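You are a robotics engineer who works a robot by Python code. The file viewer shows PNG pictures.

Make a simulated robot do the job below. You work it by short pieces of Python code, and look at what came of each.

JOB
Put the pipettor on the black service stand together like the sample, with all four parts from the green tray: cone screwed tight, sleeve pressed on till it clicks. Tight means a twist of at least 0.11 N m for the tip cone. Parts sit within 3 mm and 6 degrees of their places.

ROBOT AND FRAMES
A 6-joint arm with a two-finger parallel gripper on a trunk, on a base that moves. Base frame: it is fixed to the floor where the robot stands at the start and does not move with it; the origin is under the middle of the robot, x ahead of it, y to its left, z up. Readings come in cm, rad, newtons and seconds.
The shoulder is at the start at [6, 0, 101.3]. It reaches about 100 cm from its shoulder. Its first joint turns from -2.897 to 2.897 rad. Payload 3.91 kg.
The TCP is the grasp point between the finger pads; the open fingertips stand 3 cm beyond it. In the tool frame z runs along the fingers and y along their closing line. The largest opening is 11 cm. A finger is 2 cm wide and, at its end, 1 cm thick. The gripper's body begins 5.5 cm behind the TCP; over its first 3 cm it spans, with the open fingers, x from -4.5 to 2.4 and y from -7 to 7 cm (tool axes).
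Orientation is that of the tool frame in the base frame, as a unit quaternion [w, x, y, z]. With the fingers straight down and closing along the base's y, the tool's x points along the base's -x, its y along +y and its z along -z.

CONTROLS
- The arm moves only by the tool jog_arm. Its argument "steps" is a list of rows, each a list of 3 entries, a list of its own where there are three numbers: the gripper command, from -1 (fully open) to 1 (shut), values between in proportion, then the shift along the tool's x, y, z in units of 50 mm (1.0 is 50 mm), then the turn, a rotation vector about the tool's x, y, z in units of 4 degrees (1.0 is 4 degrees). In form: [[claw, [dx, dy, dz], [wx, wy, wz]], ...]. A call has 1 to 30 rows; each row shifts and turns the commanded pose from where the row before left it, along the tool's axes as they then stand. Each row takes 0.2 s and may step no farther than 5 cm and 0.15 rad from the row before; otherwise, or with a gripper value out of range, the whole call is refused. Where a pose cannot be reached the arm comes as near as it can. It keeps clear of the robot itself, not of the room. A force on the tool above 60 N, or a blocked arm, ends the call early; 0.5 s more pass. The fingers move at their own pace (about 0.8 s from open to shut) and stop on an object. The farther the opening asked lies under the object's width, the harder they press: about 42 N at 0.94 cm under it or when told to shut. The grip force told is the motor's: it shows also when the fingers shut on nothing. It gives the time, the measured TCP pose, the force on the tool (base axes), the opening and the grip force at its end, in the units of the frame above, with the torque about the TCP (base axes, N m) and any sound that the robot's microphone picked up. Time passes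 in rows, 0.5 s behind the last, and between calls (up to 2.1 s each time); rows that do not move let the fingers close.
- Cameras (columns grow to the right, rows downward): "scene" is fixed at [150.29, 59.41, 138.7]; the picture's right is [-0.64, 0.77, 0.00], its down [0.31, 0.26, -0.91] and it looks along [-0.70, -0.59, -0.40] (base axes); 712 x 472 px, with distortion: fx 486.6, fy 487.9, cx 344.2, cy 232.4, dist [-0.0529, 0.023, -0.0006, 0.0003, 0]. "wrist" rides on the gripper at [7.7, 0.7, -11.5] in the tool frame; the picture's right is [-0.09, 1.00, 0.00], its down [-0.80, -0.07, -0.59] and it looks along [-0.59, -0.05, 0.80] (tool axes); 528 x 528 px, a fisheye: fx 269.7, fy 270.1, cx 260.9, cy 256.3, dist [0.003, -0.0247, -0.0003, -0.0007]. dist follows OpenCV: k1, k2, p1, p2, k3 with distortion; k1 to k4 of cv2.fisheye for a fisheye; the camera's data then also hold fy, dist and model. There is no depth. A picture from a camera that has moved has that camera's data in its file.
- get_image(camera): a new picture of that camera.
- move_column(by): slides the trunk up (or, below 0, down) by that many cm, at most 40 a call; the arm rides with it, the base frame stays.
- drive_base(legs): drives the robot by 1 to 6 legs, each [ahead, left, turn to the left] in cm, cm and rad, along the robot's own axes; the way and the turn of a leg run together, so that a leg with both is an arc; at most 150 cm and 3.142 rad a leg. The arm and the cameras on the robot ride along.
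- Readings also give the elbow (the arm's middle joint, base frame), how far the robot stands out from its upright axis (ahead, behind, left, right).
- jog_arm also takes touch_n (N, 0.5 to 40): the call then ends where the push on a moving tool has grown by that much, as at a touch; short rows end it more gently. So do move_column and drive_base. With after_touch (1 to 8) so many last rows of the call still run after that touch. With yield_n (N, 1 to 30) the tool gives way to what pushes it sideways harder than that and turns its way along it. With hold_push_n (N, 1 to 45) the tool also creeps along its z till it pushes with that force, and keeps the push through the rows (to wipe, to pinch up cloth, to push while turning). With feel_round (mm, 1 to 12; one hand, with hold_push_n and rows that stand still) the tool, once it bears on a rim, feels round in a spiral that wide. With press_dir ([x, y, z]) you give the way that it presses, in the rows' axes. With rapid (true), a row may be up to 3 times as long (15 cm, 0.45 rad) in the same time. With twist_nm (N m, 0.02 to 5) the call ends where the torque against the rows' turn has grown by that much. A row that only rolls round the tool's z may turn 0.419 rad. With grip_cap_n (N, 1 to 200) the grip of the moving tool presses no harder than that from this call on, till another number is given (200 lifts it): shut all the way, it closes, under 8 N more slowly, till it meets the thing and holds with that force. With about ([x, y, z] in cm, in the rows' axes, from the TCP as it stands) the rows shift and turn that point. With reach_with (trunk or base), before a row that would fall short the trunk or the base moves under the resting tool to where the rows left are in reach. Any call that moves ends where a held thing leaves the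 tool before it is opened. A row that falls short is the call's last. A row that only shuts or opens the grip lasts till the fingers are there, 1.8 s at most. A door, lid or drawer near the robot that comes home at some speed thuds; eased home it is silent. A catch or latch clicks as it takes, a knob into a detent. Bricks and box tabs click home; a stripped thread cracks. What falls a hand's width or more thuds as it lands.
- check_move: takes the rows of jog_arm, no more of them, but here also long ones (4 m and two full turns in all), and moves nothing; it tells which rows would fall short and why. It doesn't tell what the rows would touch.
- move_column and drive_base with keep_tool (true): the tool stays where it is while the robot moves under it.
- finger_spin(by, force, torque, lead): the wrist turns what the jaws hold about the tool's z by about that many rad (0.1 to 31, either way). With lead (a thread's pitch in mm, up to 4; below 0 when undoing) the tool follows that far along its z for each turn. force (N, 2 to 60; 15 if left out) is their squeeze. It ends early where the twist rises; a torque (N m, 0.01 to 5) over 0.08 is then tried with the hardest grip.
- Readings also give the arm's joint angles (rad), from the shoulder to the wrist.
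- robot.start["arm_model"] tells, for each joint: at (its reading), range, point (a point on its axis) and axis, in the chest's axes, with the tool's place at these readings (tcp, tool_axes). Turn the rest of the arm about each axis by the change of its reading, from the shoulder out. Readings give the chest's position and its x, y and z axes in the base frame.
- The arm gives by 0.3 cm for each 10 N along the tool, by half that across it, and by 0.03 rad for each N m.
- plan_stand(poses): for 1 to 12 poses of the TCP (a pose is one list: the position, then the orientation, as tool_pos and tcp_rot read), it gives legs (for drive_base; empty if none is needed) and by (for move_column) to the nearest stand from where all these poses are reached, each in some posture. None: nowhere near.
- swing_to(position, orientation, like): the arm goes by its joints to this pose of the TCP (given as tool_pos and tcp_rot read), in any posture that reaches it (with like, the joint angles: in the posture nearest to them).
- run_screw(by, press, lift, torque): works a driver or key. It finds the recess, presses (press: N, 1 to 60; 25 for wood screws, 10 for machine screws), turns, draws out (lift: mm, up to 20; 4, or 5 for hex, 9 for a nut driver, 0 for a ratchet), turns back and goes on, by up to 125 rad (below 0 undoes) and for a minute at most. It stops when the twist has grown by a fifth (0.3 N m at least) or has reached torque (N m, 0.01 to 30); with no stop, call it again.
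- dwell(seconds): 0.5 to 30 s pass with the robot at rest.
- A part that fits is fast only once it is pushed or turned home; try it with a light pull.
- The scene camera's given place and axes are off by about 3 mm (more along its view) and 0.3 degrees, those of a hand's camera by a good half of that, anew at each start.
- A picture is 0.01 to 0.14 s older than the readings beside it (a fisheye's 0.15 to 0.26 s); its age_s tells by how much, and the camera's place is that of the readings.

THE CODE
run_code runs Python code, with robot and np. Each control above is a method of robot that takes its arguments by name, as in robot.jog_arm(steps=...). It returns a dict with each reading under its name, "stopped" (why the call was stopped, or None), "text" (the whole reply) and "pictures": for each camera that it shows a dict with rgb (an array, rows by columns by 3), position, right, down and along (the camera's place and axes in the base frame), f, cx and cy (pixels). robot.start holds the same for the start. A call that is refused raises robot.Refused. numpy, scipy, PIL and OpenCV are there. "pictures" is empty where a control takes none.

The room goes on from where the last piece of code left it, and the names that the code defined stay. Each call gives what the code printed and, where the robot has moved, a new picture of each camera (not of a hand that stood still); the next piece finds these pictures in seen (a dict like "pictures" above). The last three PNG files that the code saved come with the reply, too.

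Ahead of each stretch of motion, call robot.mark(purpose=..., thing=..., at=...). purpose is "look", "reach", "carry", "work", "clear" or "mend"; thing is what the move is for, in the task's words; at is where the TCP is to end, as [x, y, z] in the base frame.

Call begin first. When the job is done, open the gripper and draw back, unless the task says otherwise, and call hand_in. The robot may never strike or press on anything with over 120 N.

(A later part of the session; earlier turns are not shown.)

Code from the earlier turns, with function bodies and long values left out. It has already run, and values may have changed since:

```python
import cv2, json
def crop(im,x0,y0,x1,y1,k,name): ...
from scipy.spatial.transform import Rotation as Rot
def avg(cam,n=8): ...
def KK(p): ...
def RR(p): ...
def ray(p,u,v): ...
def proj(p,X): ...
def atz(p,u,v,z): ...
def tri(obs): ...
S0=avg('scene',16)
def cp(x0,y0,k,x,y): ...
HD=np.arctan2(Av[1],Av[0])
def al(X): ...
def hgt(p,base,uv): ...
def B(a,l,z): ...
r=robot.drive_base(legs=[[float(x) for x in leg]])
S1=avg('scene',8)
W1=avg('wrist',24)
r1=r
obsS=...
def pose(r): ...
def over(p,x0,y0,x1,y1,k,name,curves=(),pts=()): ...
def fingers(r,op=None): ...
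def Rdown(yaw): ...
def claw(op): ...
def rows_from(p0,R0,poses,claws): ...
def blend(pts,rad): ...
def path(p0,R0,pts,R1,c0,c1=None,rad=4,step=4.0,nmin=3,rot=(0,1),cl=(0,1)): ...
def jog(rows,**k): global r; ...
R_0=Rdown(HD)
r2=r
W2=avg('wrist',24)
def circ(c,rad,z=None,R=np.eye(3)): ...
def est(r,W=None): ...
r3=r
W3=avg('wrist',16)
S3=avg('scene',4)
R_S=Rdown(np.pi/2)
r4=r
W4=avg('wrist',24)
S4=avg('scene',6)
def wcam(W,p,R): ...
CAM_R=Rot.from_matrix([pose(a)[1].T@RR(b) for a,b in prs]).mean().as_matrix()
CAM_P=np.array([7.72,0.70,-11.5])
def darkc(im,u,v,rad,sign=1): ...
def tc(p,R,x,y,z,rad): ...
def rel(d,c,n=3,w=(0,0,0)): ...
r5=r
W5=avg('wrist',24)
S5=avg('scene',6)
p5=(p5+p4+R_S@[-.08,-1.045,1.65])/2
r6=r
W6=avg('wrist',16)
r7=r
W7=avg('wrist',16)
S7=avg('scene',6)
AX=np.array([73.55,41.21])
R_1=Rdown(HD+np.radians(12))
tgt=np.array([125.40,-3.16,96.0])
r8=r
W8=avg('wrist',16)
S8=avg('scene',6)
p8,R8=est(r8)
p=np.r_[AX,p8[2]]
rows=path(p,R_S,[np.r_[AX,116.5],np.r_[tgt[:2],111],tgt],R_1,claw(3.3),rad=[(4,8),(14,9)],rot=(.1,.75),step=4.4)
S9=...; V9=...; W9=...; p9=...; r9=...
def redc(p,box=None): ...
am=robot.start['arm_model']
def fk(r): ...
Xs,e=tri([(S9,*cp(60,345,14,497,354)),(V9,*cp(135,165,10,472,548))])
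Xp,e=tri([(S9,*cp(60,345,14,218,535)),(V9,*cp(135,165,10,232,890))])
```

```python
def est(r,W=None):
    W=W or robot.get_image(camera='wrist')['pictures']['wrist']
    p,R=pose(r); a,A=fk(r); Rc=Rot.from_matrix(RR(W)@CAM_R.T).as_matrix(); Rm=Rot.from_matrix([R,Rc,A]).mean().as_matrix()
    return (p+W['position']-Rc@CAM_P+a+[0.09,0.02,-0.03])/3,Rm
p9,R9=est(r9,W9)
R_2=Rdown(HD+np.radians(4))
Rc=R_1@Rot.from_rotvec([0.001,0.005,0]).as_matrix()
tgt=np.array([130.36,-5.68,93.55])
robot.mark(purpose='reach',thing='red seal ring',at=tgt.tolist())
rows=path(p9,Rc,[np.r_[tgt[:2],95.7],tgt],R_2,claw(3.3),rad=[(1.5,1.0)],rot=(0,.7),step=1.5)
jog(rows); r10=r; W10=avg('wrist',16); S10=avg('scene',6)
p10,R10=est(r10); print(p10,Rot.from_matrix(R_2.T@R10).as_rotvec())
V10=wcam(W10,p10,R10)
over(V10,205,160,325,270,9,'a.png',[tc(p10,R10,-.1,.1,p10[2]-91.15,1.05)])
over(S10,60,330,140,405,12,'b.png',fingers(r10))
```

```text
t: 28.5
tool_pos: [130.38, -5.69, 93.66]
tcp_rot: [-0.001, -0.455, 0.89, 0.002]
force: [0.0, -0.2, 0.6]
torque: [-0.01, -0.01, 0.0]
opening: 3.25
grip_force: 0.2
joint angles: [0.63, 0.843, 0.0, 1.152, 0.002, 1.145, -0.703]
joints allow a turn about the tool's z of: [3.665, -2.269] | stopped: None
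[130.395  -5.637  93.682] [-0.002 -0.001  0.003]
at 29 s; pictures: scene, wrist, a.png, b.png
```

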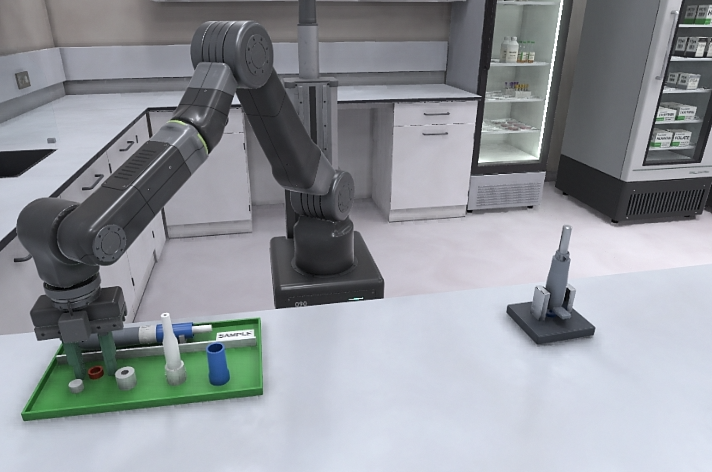

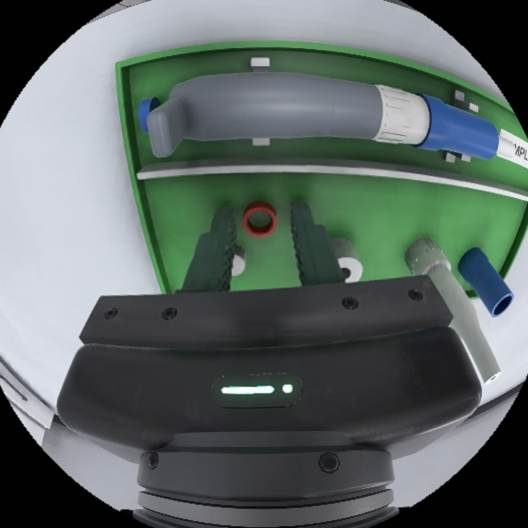

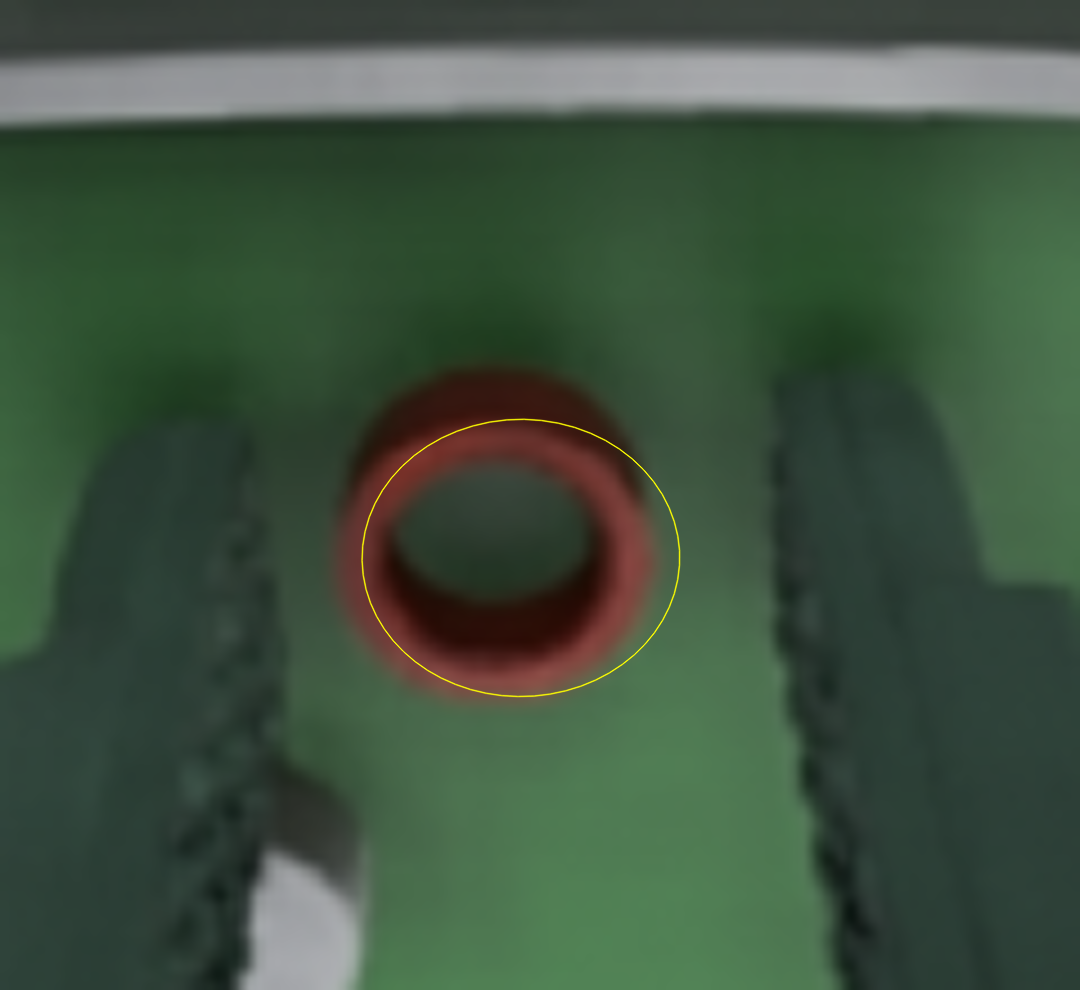

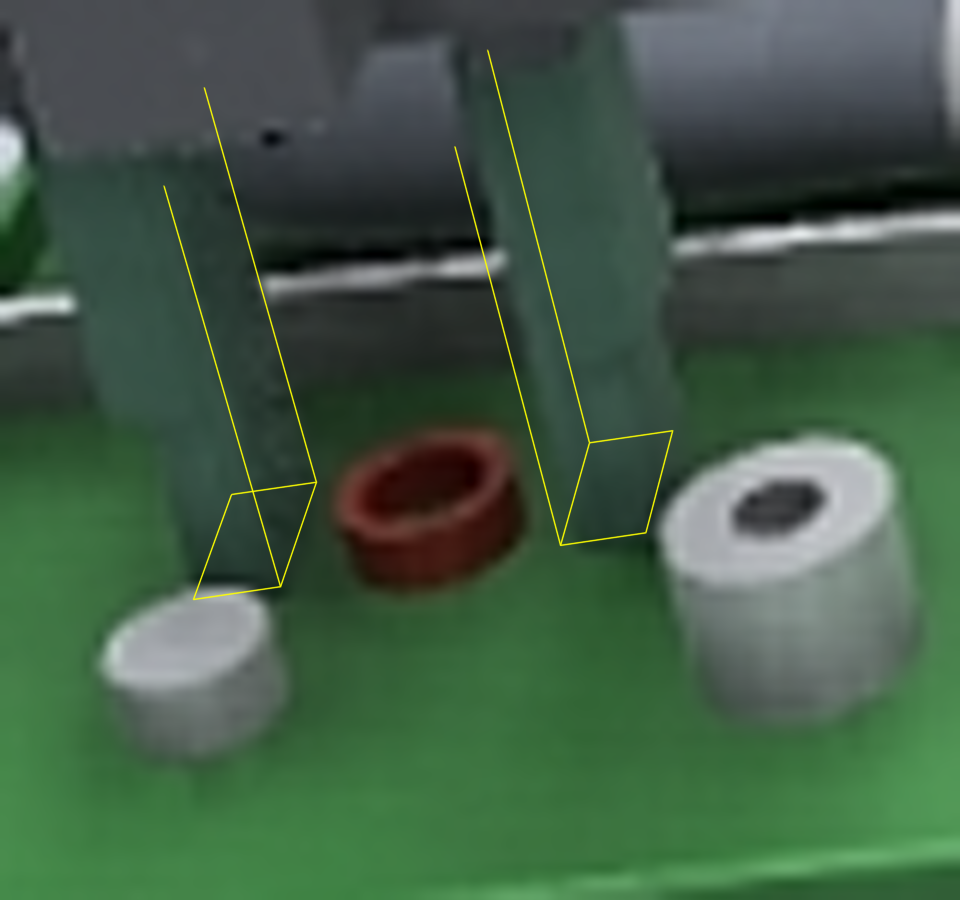

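```python
jog(rel([-0.02,-0.15,0.18],claw(3.3),1)+rel([0,0,0],1,1),grip_cap_n=15); r11=r; W11=avg('wrist',16); S11=avg('scene',6)
p11,R11=est(r11); print(p11,Rot.from_matrix(R_2.T@R11).as_rotvec())
V11=wcam(W11,p11,R11)
over(V11,225,180,305,260,12,'a.png',[tc(p11,R11,-.1,.1,2.35,1.05),tc(p11,R11,-.1,.1,3.2,1.05),tc(p11,R11,-.1,.1,2.35,.77),tc(p11,R11,-.1,.1,3.2,.77)])
over(S11,60,330,140,405,12,'b.png',fingers(r11))
```

```text
t: 30.2
tool_pos: [130.61, -5.74, 93.42]
tcp_rot: [-0.001, -0.454, 0.891, 0.003]
force: [0.6, -0.5, 0.0]
torque: [0.01, -0.04, -0.02]
opening: 1.93
grip_force: 12.1
joint angles: [0.632, 0.848, 0.0, 1.147, 0.005, 1.147, -0.709]
joints allow a turn about the tool's z of: [3.665, -2.269] | stopped: None
[130.539  -5.727  93.425] [-0.005 -0.002  0.003]
at 30 s; pictures: scene, wrist, a.png, b.png
```

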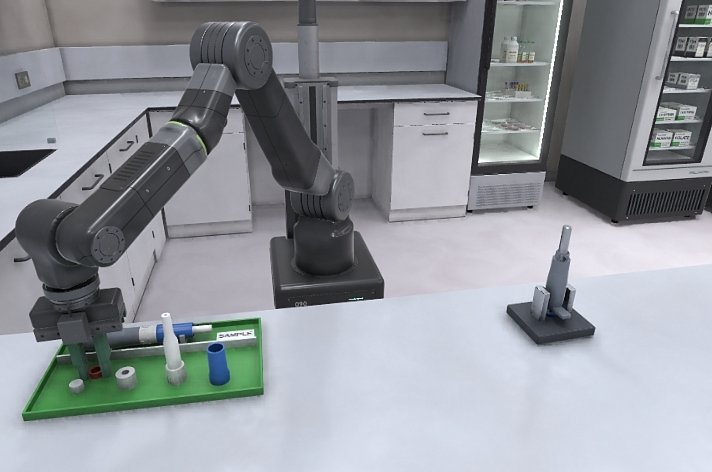

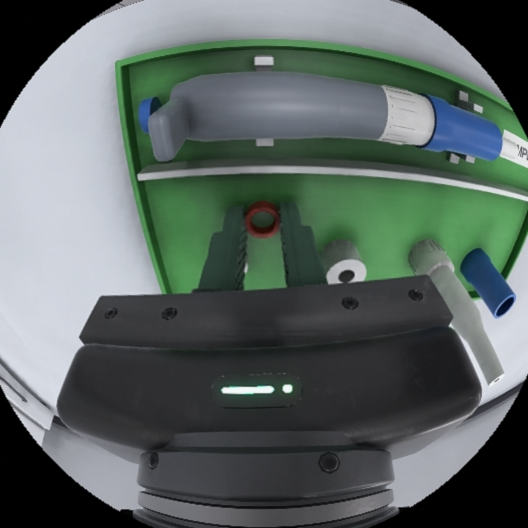

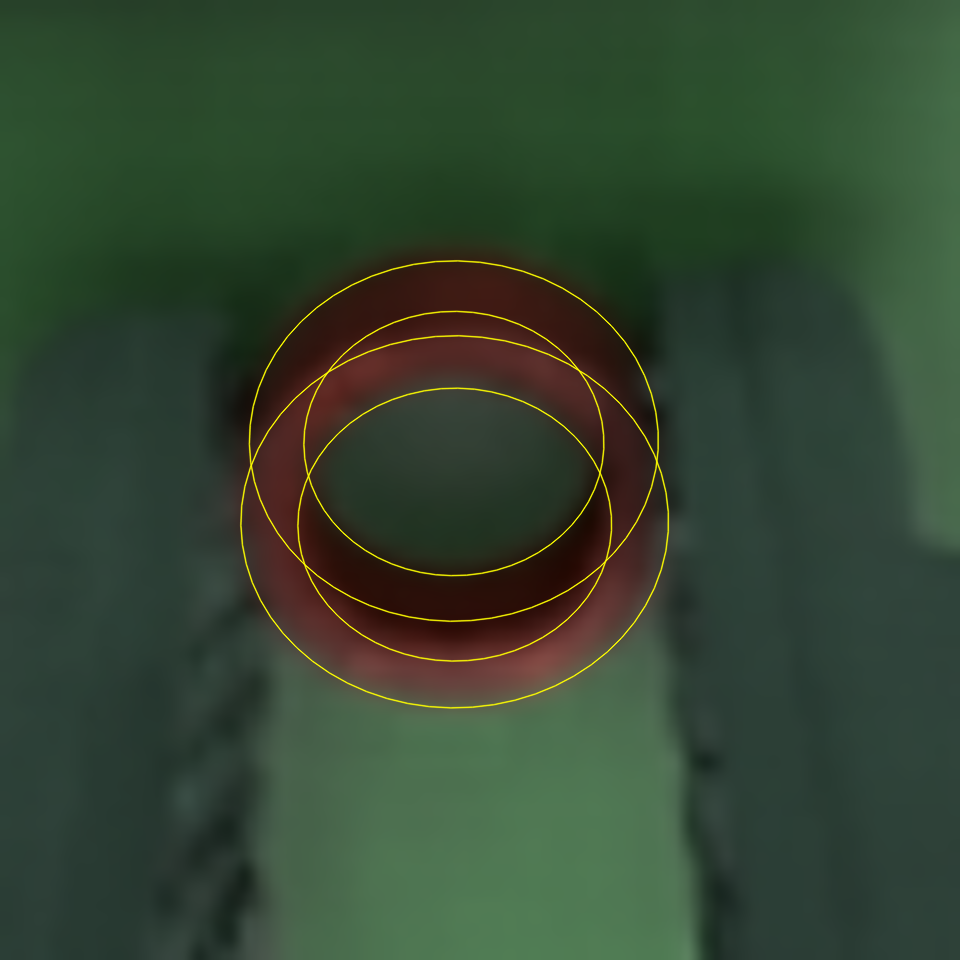

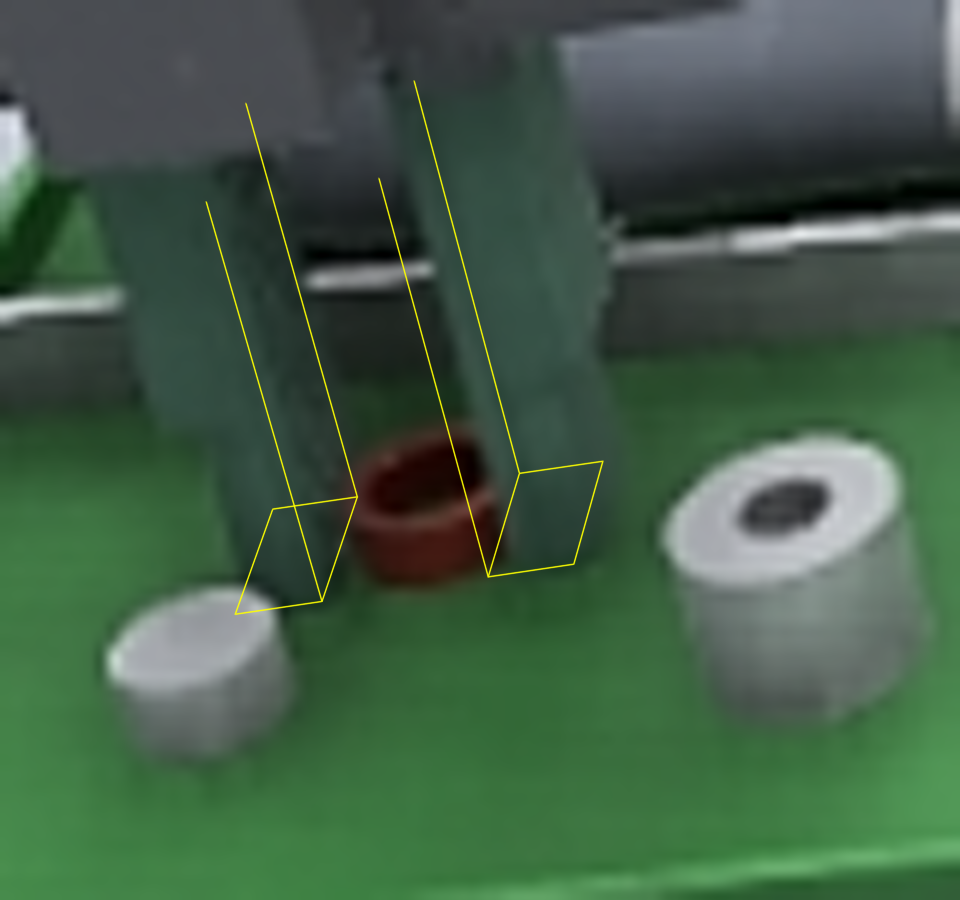

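```python
def shift(a,b,box):
    x0,y0,x1,y1=box; A=a['rgb'][y0:y1,x0:x1].astype(np.float32).mean(2); Bb=b['rgb'][y0:y1,x0:x1].astype(np.float32).mean(2)
    M=np.eye(2,3,dtype=np.float32)
    try:
        cc,M=cv2.findTransformECC(A,Bb,M,cv2.MOTION_TRANSLATION,(3,100,1e-6),None,3); return M[:,2].round(2)
    except Exception as e: return None
bx=dict(trayR=(235,310,275,400),trayL=(15,390,70,425),sleeve=(200,340,235,390),cone=(160,340,192,390),stand=(500,300,600,350),cab=(395,105,460,150),fridge=(640,60,710,160))
for S in (S1,S4,S8,S9,S10,S11): print({k:shift(S0,S,b).tolist() for k,b in bx.items()})
```

```text
{'trayR': [-0.14000000059604645, 0.029999999329447746], 'trayL': [-0.019999999552965164, -0.009999999776482582], 'sleeve': [0.009999999776482582, 0.03999999910593033], 'cone': [-0.029999999329447746, 0.07000000029802322], 'stand': [-0.019999999552965164, 0.009999999776482582], 'cab': [0.019999999552965164, -0.009999999776482582], 'fridge': [0.009999999776482582, 0.0]}
{'trayR': [0.05000000074505806, -0.03999999910593033], 'trayL': [0.07000000029802322, -0.03999999910593033], 'sleeve': [0.07999999821186066, -0.009999999776482582], 'cone': [0.009999999776482582, 0.009999999776482582], 'stand': [0.10000000149011612, -0.09000000357627869], 'cab': [0.019999999552965164, -0.009999999776482582], 'fridge': [0.0, 0.0]}
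{'trayR': [0.07000000029802322, -0.05000000074505806], 'trayL': [0.07000000029802322, -0.029999999329447746], 'sleeve': [0.07999999821186066, -0.009999999776482582], 'cone': [0.0, 0.009999999776482582], 'stand': [0.15000000596046448, -0.07000000029802322], 'cab': [0.019999999552965164, -0.009999999776482582], 'fridge': [0.0, 0.0]}
{'trayR': [-0.009999999776482582, -0.05000000074505806], 'trayL': [0.07000000029802322, -0.07000000029802322], 'sleeve': [0.09000000357627869, -0.009999999776482582], 'cone': [0.1599999964237213, 0.2800000011920929], 'stand': [-0.009999999776482582, 0.019999999552965164], 'cab': [0.029999999329447746, -0.009999999776482582], 'fridge': [0.0, 0.0]}
{'trayR': [0.10000000149011612, -0.05999999865889549], 'trayL': [0.20000000298023224, -0.20000000298023224], 'sleeve': [0.10000000149011612, 0.0], 'cone': [0.1599999964237213, 0.09000000357627869], 'stand': [-0.019999999552965164, 0.029999999329447746], 'cab': [0.029999999329447746, -0.0], 'fridge': [0.0, 0.0]}
{'trayR': [0.5199999809265137, -0.10999999940395355], 'trayL': [0.7200000286102295, -0.14000000059604645], 'sleeve': [0.4300000071525574, -0.05000000074505806], 'cone': [0.5299999713897705, -0.019999999552965164], 'stand': [-0.019999999552965164, -0.0], 'cab': [0.019999999552965164, -0.0], 'fridge': [0.009999999776482582, 0.0]}
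at 30 s; pictures: none, as the robot has not moved
```

```python
Rc=R_2@Rot.from_rotvec([-0.001,0,0.002]).as_matrix()
tgt=np.r_[AX,113.0]
robot.mark(purpose='carry',thing='red seal ring onto the piston',at=[*AX.tolist(),107.3])
rows=path(p11,Rc,[np.r_[p11[:2],110.5],np.r_[AX,117.5],tgt],R_S,1,rad=[(9,14),(10,4)],rot=(.2,.9),step=4.4)
print(len(rows),robot.check_move(steps=rows)['text'])
jog(rows); r12=r; W12=avg('wrist',24); S12=avg('scene',8)
p12,R12=est(r12); print(p12,Rot.from_matrix(R_S.T@R12).as_rotvec())
V12=wcam(W12,p12,R12)
over(V12,230,170,295,250,15,'a.png')
over(S12,545,195,590,265,18,'b.png')
```

```text
24 every row is in reach
t: 36.1
tool_pos: [73.55, 41.2, 113.14]
tcp_rot: [-0.002, 0.707, -0.707, -0.002]
force: [0.8, 0.6, -0.5]
torque: [0.0, 0.01, -0.04]
opening: 1.93
grip_force: 11.9
joint angles: [-0.77, 0.557, 0.0, 1.063, 0.0, 1.515, 0.072]
joints allow a turn about the tool's z of: [2.793, -2.967] | stopped: None
[ 73.511  41.208 113.139] [ 0.001 -0.006  0.001]
at 36 s; pictures: scene, wrist, a.png, b.png
```

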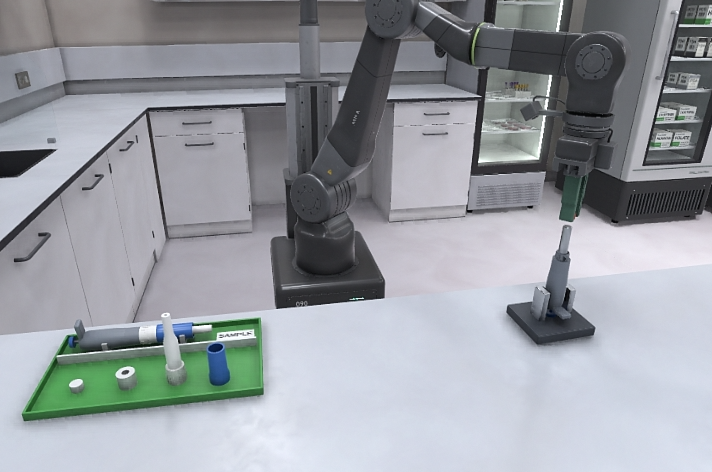

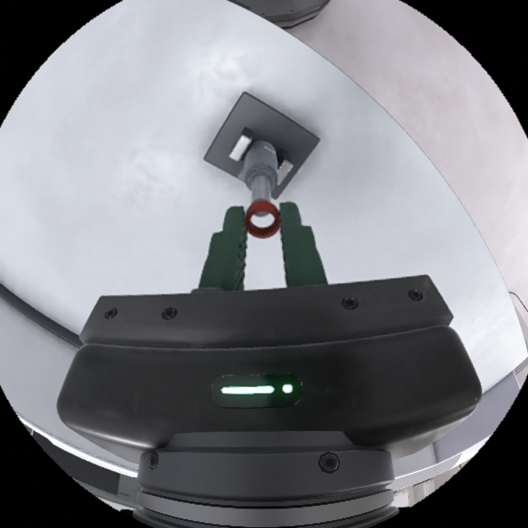

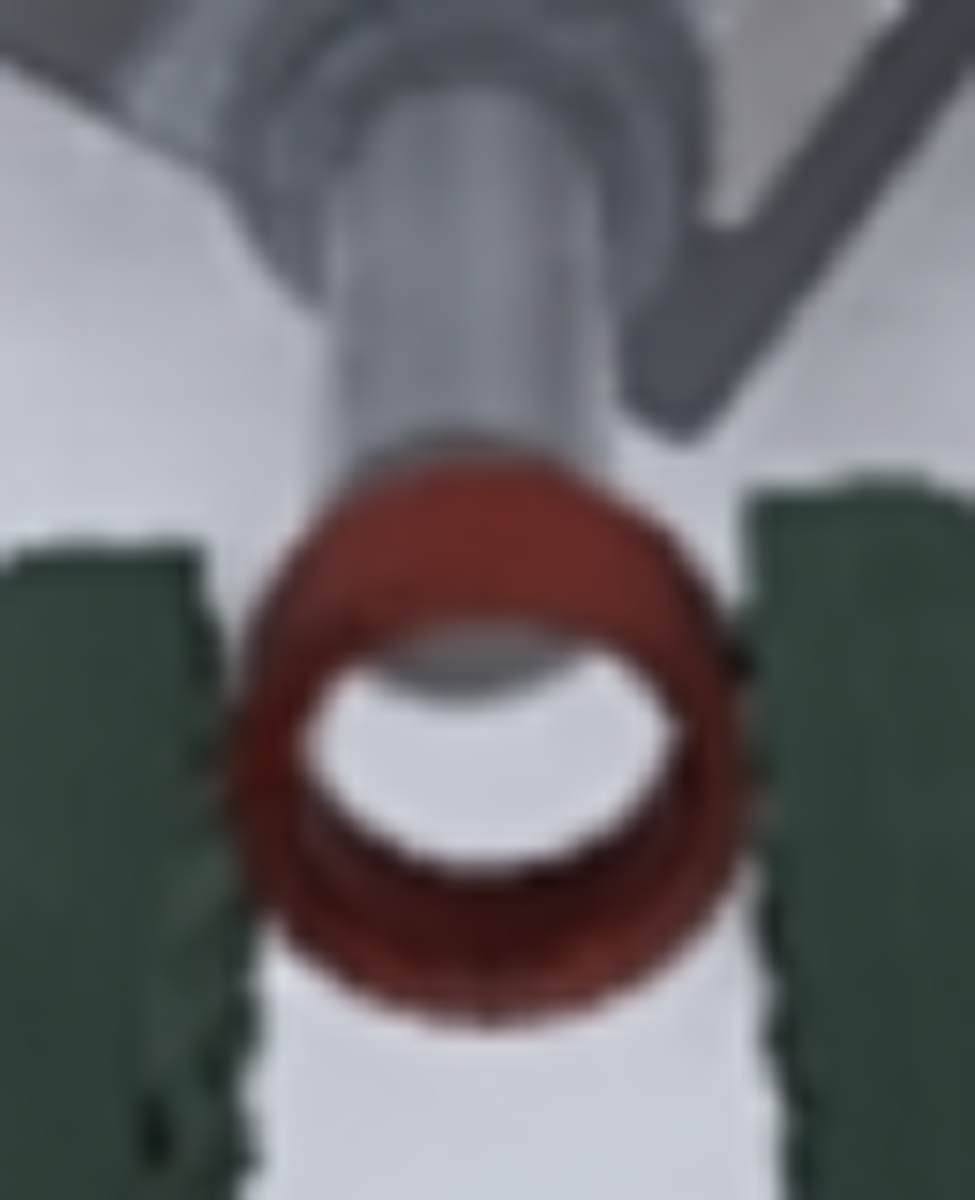

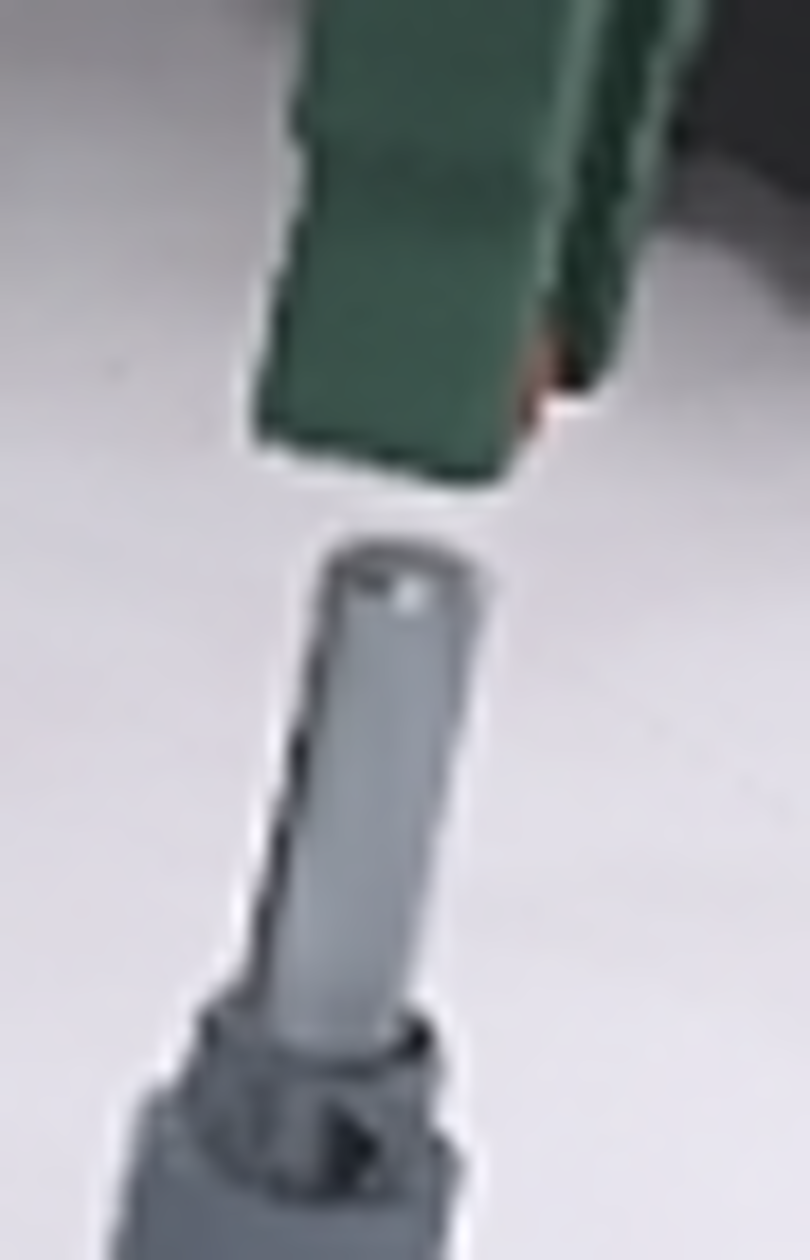

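```python
from scipy.optimize import least_squares
VT=wcam(W12,np.zeros(3),np.eye(3))
def ext(x,y,z,rad):
    uv=proj(VT,circ([x,y,z],rad)); return uv[:,0].min(),uv[:,0].max(),uv[:,1].min(),uv[:,1].max()
U=lambda x:230+(x+.5)/15-.5; V=lambda y:170+(y+.5)/15-.5
def f(q,zb=3.12):
    x,y,h,ro,ri=q; a=ext(x,y,zb-h,ro);b=ext(x,y,zb-h,ri);c=ext(x,y,zb,ri);d=ext(x,y,zb,ro)
    return [a[3]-V(1032),b[2]-V(618),c[3]-V(870),d[2]-V(455),a[0]-U(224),a[1]-U(755),c[0]-U(298),c[1]-U(680)]
o=least_squares(f,[0,0,.8,1,.75]); print(o.x,o.fun)
zt=p12[2]-108.63
def g(q):
    x,y,rr=q; a=ext(x,y,zt,rr); return [a[2]-V(425),a[3]-V(708),(a[0]+a[1])/2-U(464)]
o=least_squares(g,[0,0,.7]); print(zt,o.x,o.fun)
def g2(q):
    x,y=q; a=ext(x,y,zt+4.5,.68); return [a[2]-V(85),(a[0]+a[1])/2-U(464)]
o=least_squares(g2,[0,0]); print(o.x,o.fun)
cur=[tc(p12,R12,-.13,.12,3.12,1.05),tc(p12,R12,-.13,.12,2.3,1.05),tc(p12,R12,-.13,.0,zt,.68),tc(p12,R12,-.13,.0,zt+4.5,.68)]
over(S12,545,195,590,265,18,'b.png',cur)
print(shift(S5,S12,(553,160,615,178)),p5,p12)
```

```text
[-0.002  0.096  0.885  1.05   0.794] [-0.178  0.133 -0.431  0.449 -0.261  0.285 -0.259  0.233]
4.508930500094166 [-0.097 -0.016  0.694] [-0.  0.  0.]
[-0.1  -0.02] [-0.  0.]
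[-1.33 -0.75] [ 73.632  41.35  113.004] [ 73.511  41.208 113.139]
at 36 s; pictures: b.png
```

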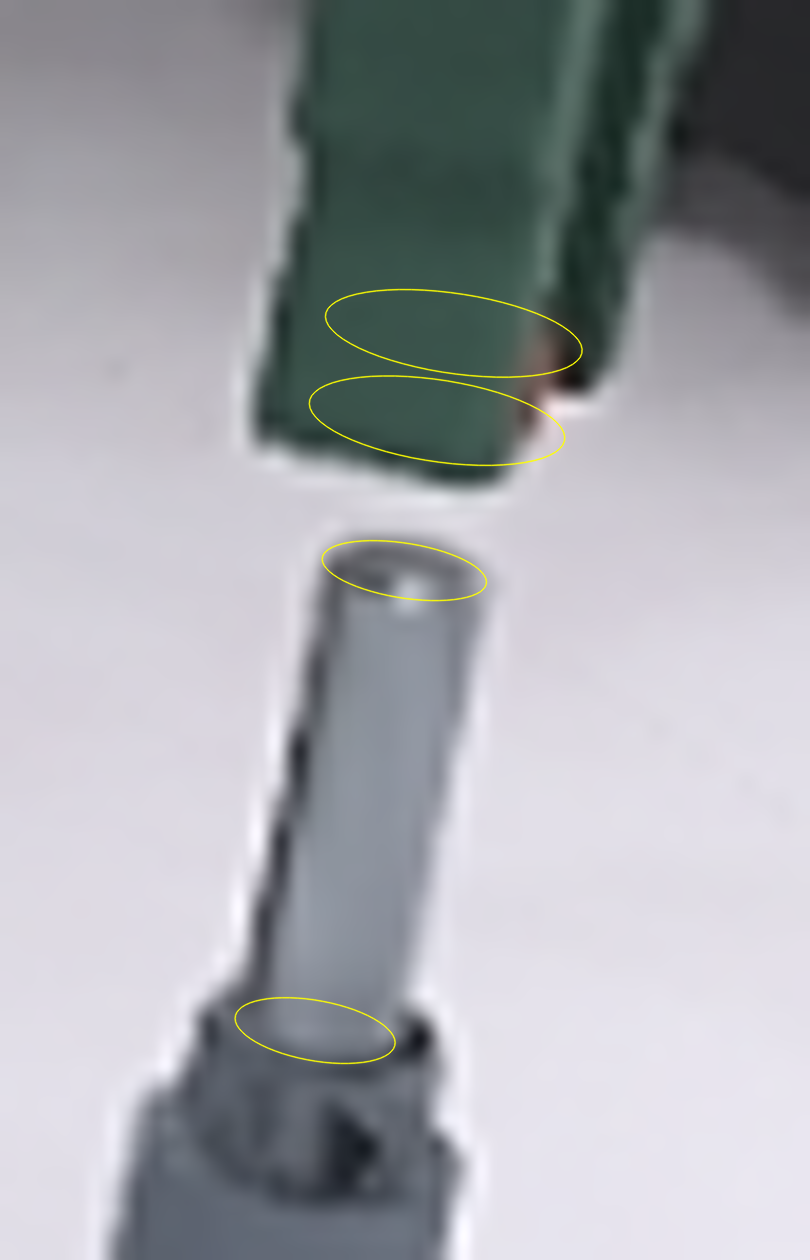

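```python
jog(rel([-0.10,-0.11,0.6],1,1)+rel([0,0,0.5],1,1)); r13=r; W13=avg('wrist',24); S13=avg('scene',8)
p13,R13=est(r13); print(p13,Rot.from_matrix(R_S.T@R13).as_rotvec())
VT=wcam(W13,np.zeros(3),np.eye(3)); zt=p13[2]-108.63
over(VT,230,170,295,250,15,'a.png',[circ([0,.096,zt],.69),circ([0,.096,zt+4.5],.68)])
over(S13,545,195,590,265,18,'b.png')
```

```text
t: 36.8
tool_pos: [73.57, 41.23, 111.96]
tcp_rot: [-0.001, 0.707, -0.707, -0.001]
force: [-0.5, 0.7, -0.3]
torque: [0.0, -0.04, 0.01]
opening: 1.93
grip_force: 11.6
joint angles: [-0.768, 0.564, 0.0, 1.082, 0.0, 1.491, 0.068]
joints allow a turn about the tool's z of: [2.793, -2.967] | stopped: None
[ 73.597  41.242 112.016] [ 0.001 -0.003 -0.   ]
at 37 s; pictures: scene, wrist, a.png, b.png
```

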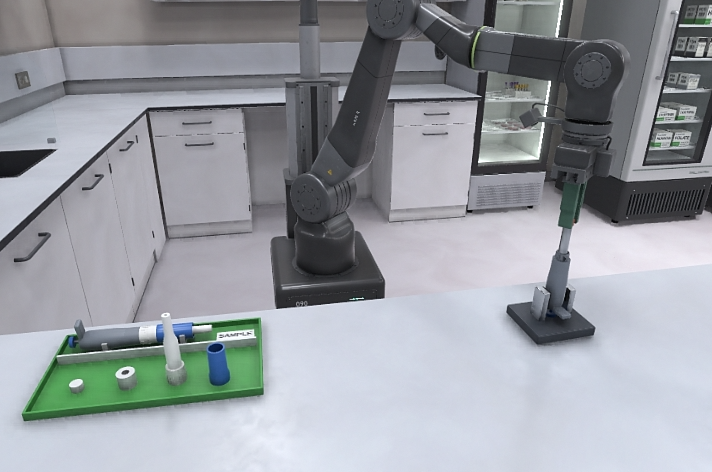

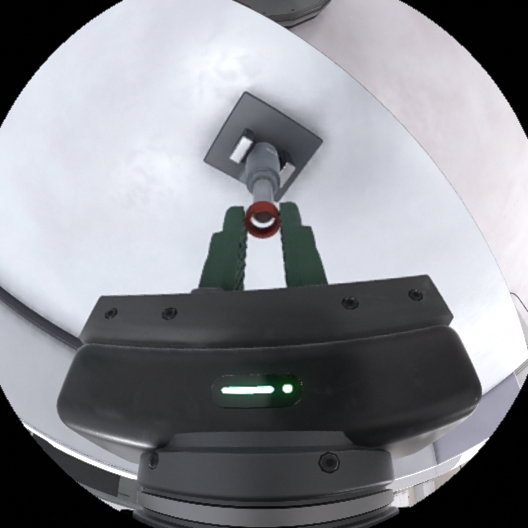

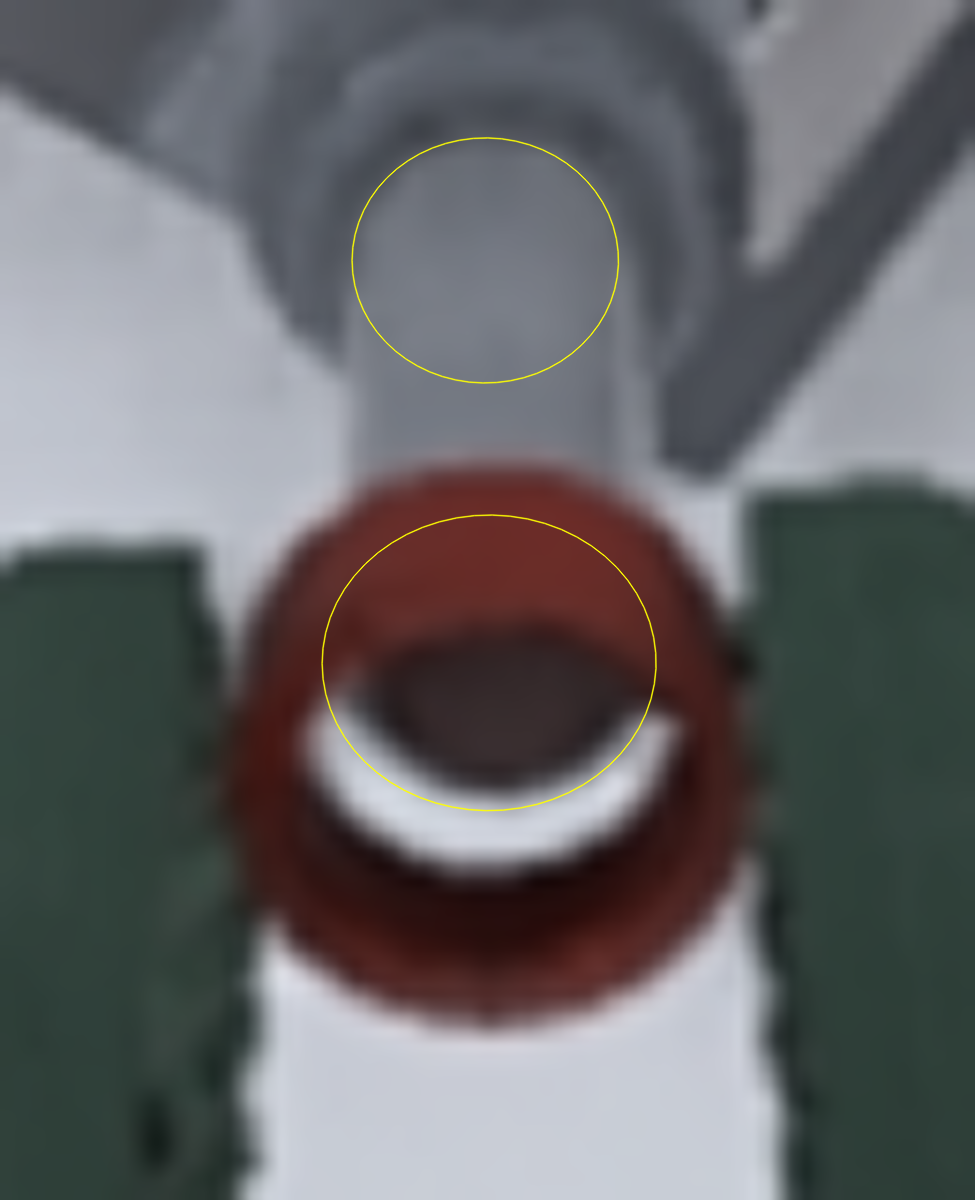

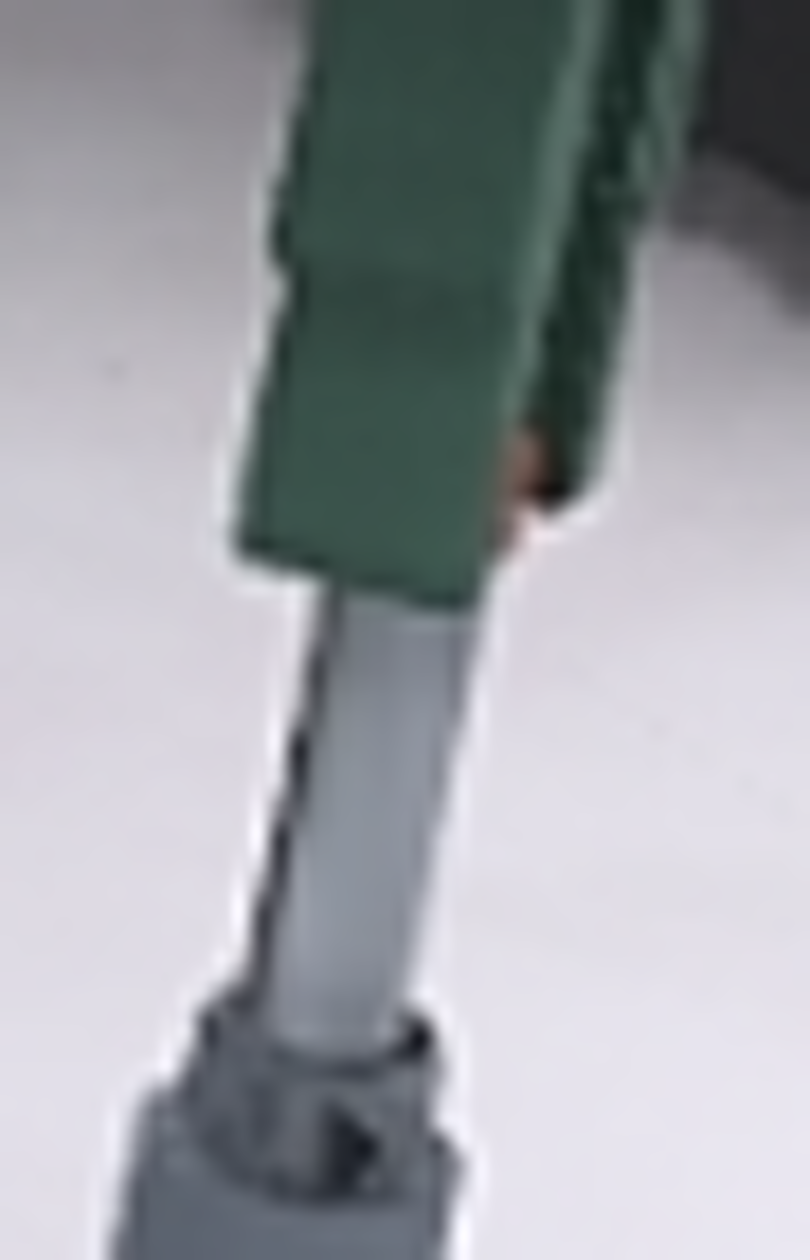

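```python
jog(rel([0.02,0.04,0.1],1,1)+rel([0,0,4.2],1,10)+rel([0,0,0.8],1,4),touch_n=4); r14=r; W14=avg('wrist',16); S14=avg('scene',6)
p14,R14=est(r14); print(p14,Rot.from_matrix(R_S.T@R14).as_rotvec())
over(W14,225,165,300,295,9,'a.png')
over(S14,540,215,590,275,16,'b.png')
```

```text
t: 39.5
tool_pos: [73.7, 41.16, 108.36]
tcp_rot: [-0.002, 0.707, -0.707, -0.002]
force: [-0.1, 1.9, -1.1]
torque: [0.05, 0.04, 0.0]
opening: 1.93
grip_force: 12.1
joint angles: [-0.768, 0.586, 0.0, 1.155, 0.0, 1.393, 0.068]
joints allow a turn about the tool's z of: [2.793, -2.967]
stopped in row 11: the force on the tool changed by as much as was asked; the commanded pose now lies on the row's line, as far along as the tool got | stopped: stopped in row 11: the force on the tool changed by as much as was asked; the commanded pose now lies on the row's line, as far along as the tool got
[ 73.62   41.265 108.307] [ 0.    -0.006 -0.   ]
at 40 s; pictures: scene, wrist, a.png, b.png
```

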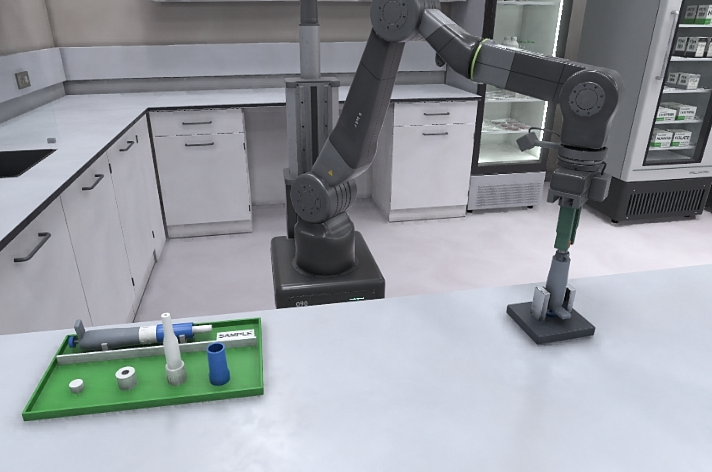

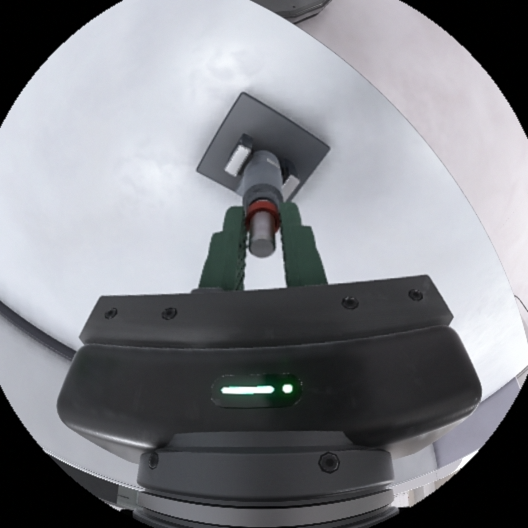

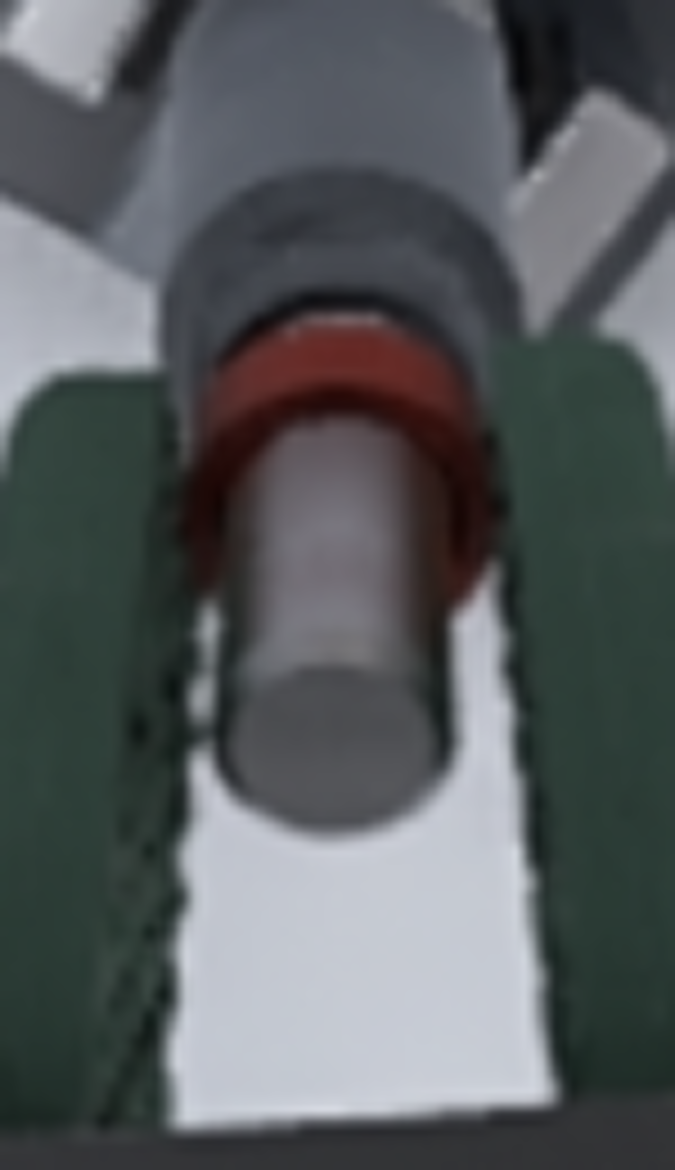

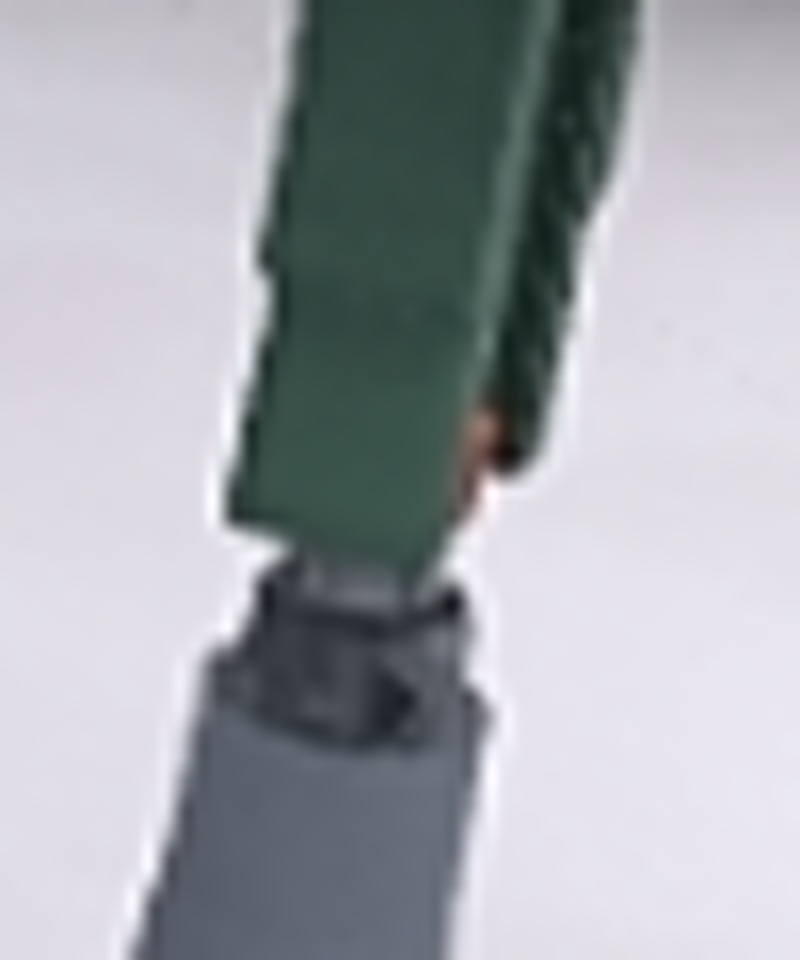

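```python
robot.mark(purpose='work',thing='red seal ring, pushed down the piston to its seat',at=[73.6,41.28,107.3])
jog(rel([-0.04,0,0.1],1,1)+rel([0,0,1.4],1,7),touch_n=10,grip_cap_n=22); r15=r; W15=avg('wrist',16); S15=avg('scene',6)
p15,R15=est(r15); print(p15,Rot.from_matrix(R_S.T@R15).as_rotvec())
over(W15,225,165,300,295,9,'a.png')
over(S15,540,215,590,275,16,'b.png')
```

```text
t: 41.5
tool_pos: [73.62, 41.26, 107.28]
tcp_rot: [0.002, -0.707, 0.707, 0.002]
force: [0.5, 1.8, 9.2]
torque: [-0.05, 0.03, 0.02]
opening: 1.92
grip_force: 20.1
joint angles: [-0.768, 0.597, 0.0, 1.169, 0.0, 1.367, 0.068]
joints allow a turn about the tool's z of: [2.793, -2.967] | stopped: None
[ 73.577  41.332 107.235] [ 0.001 -0.007 -0.   ]
at 41 s; pictures: scene, wrist, a.png, b.png
```

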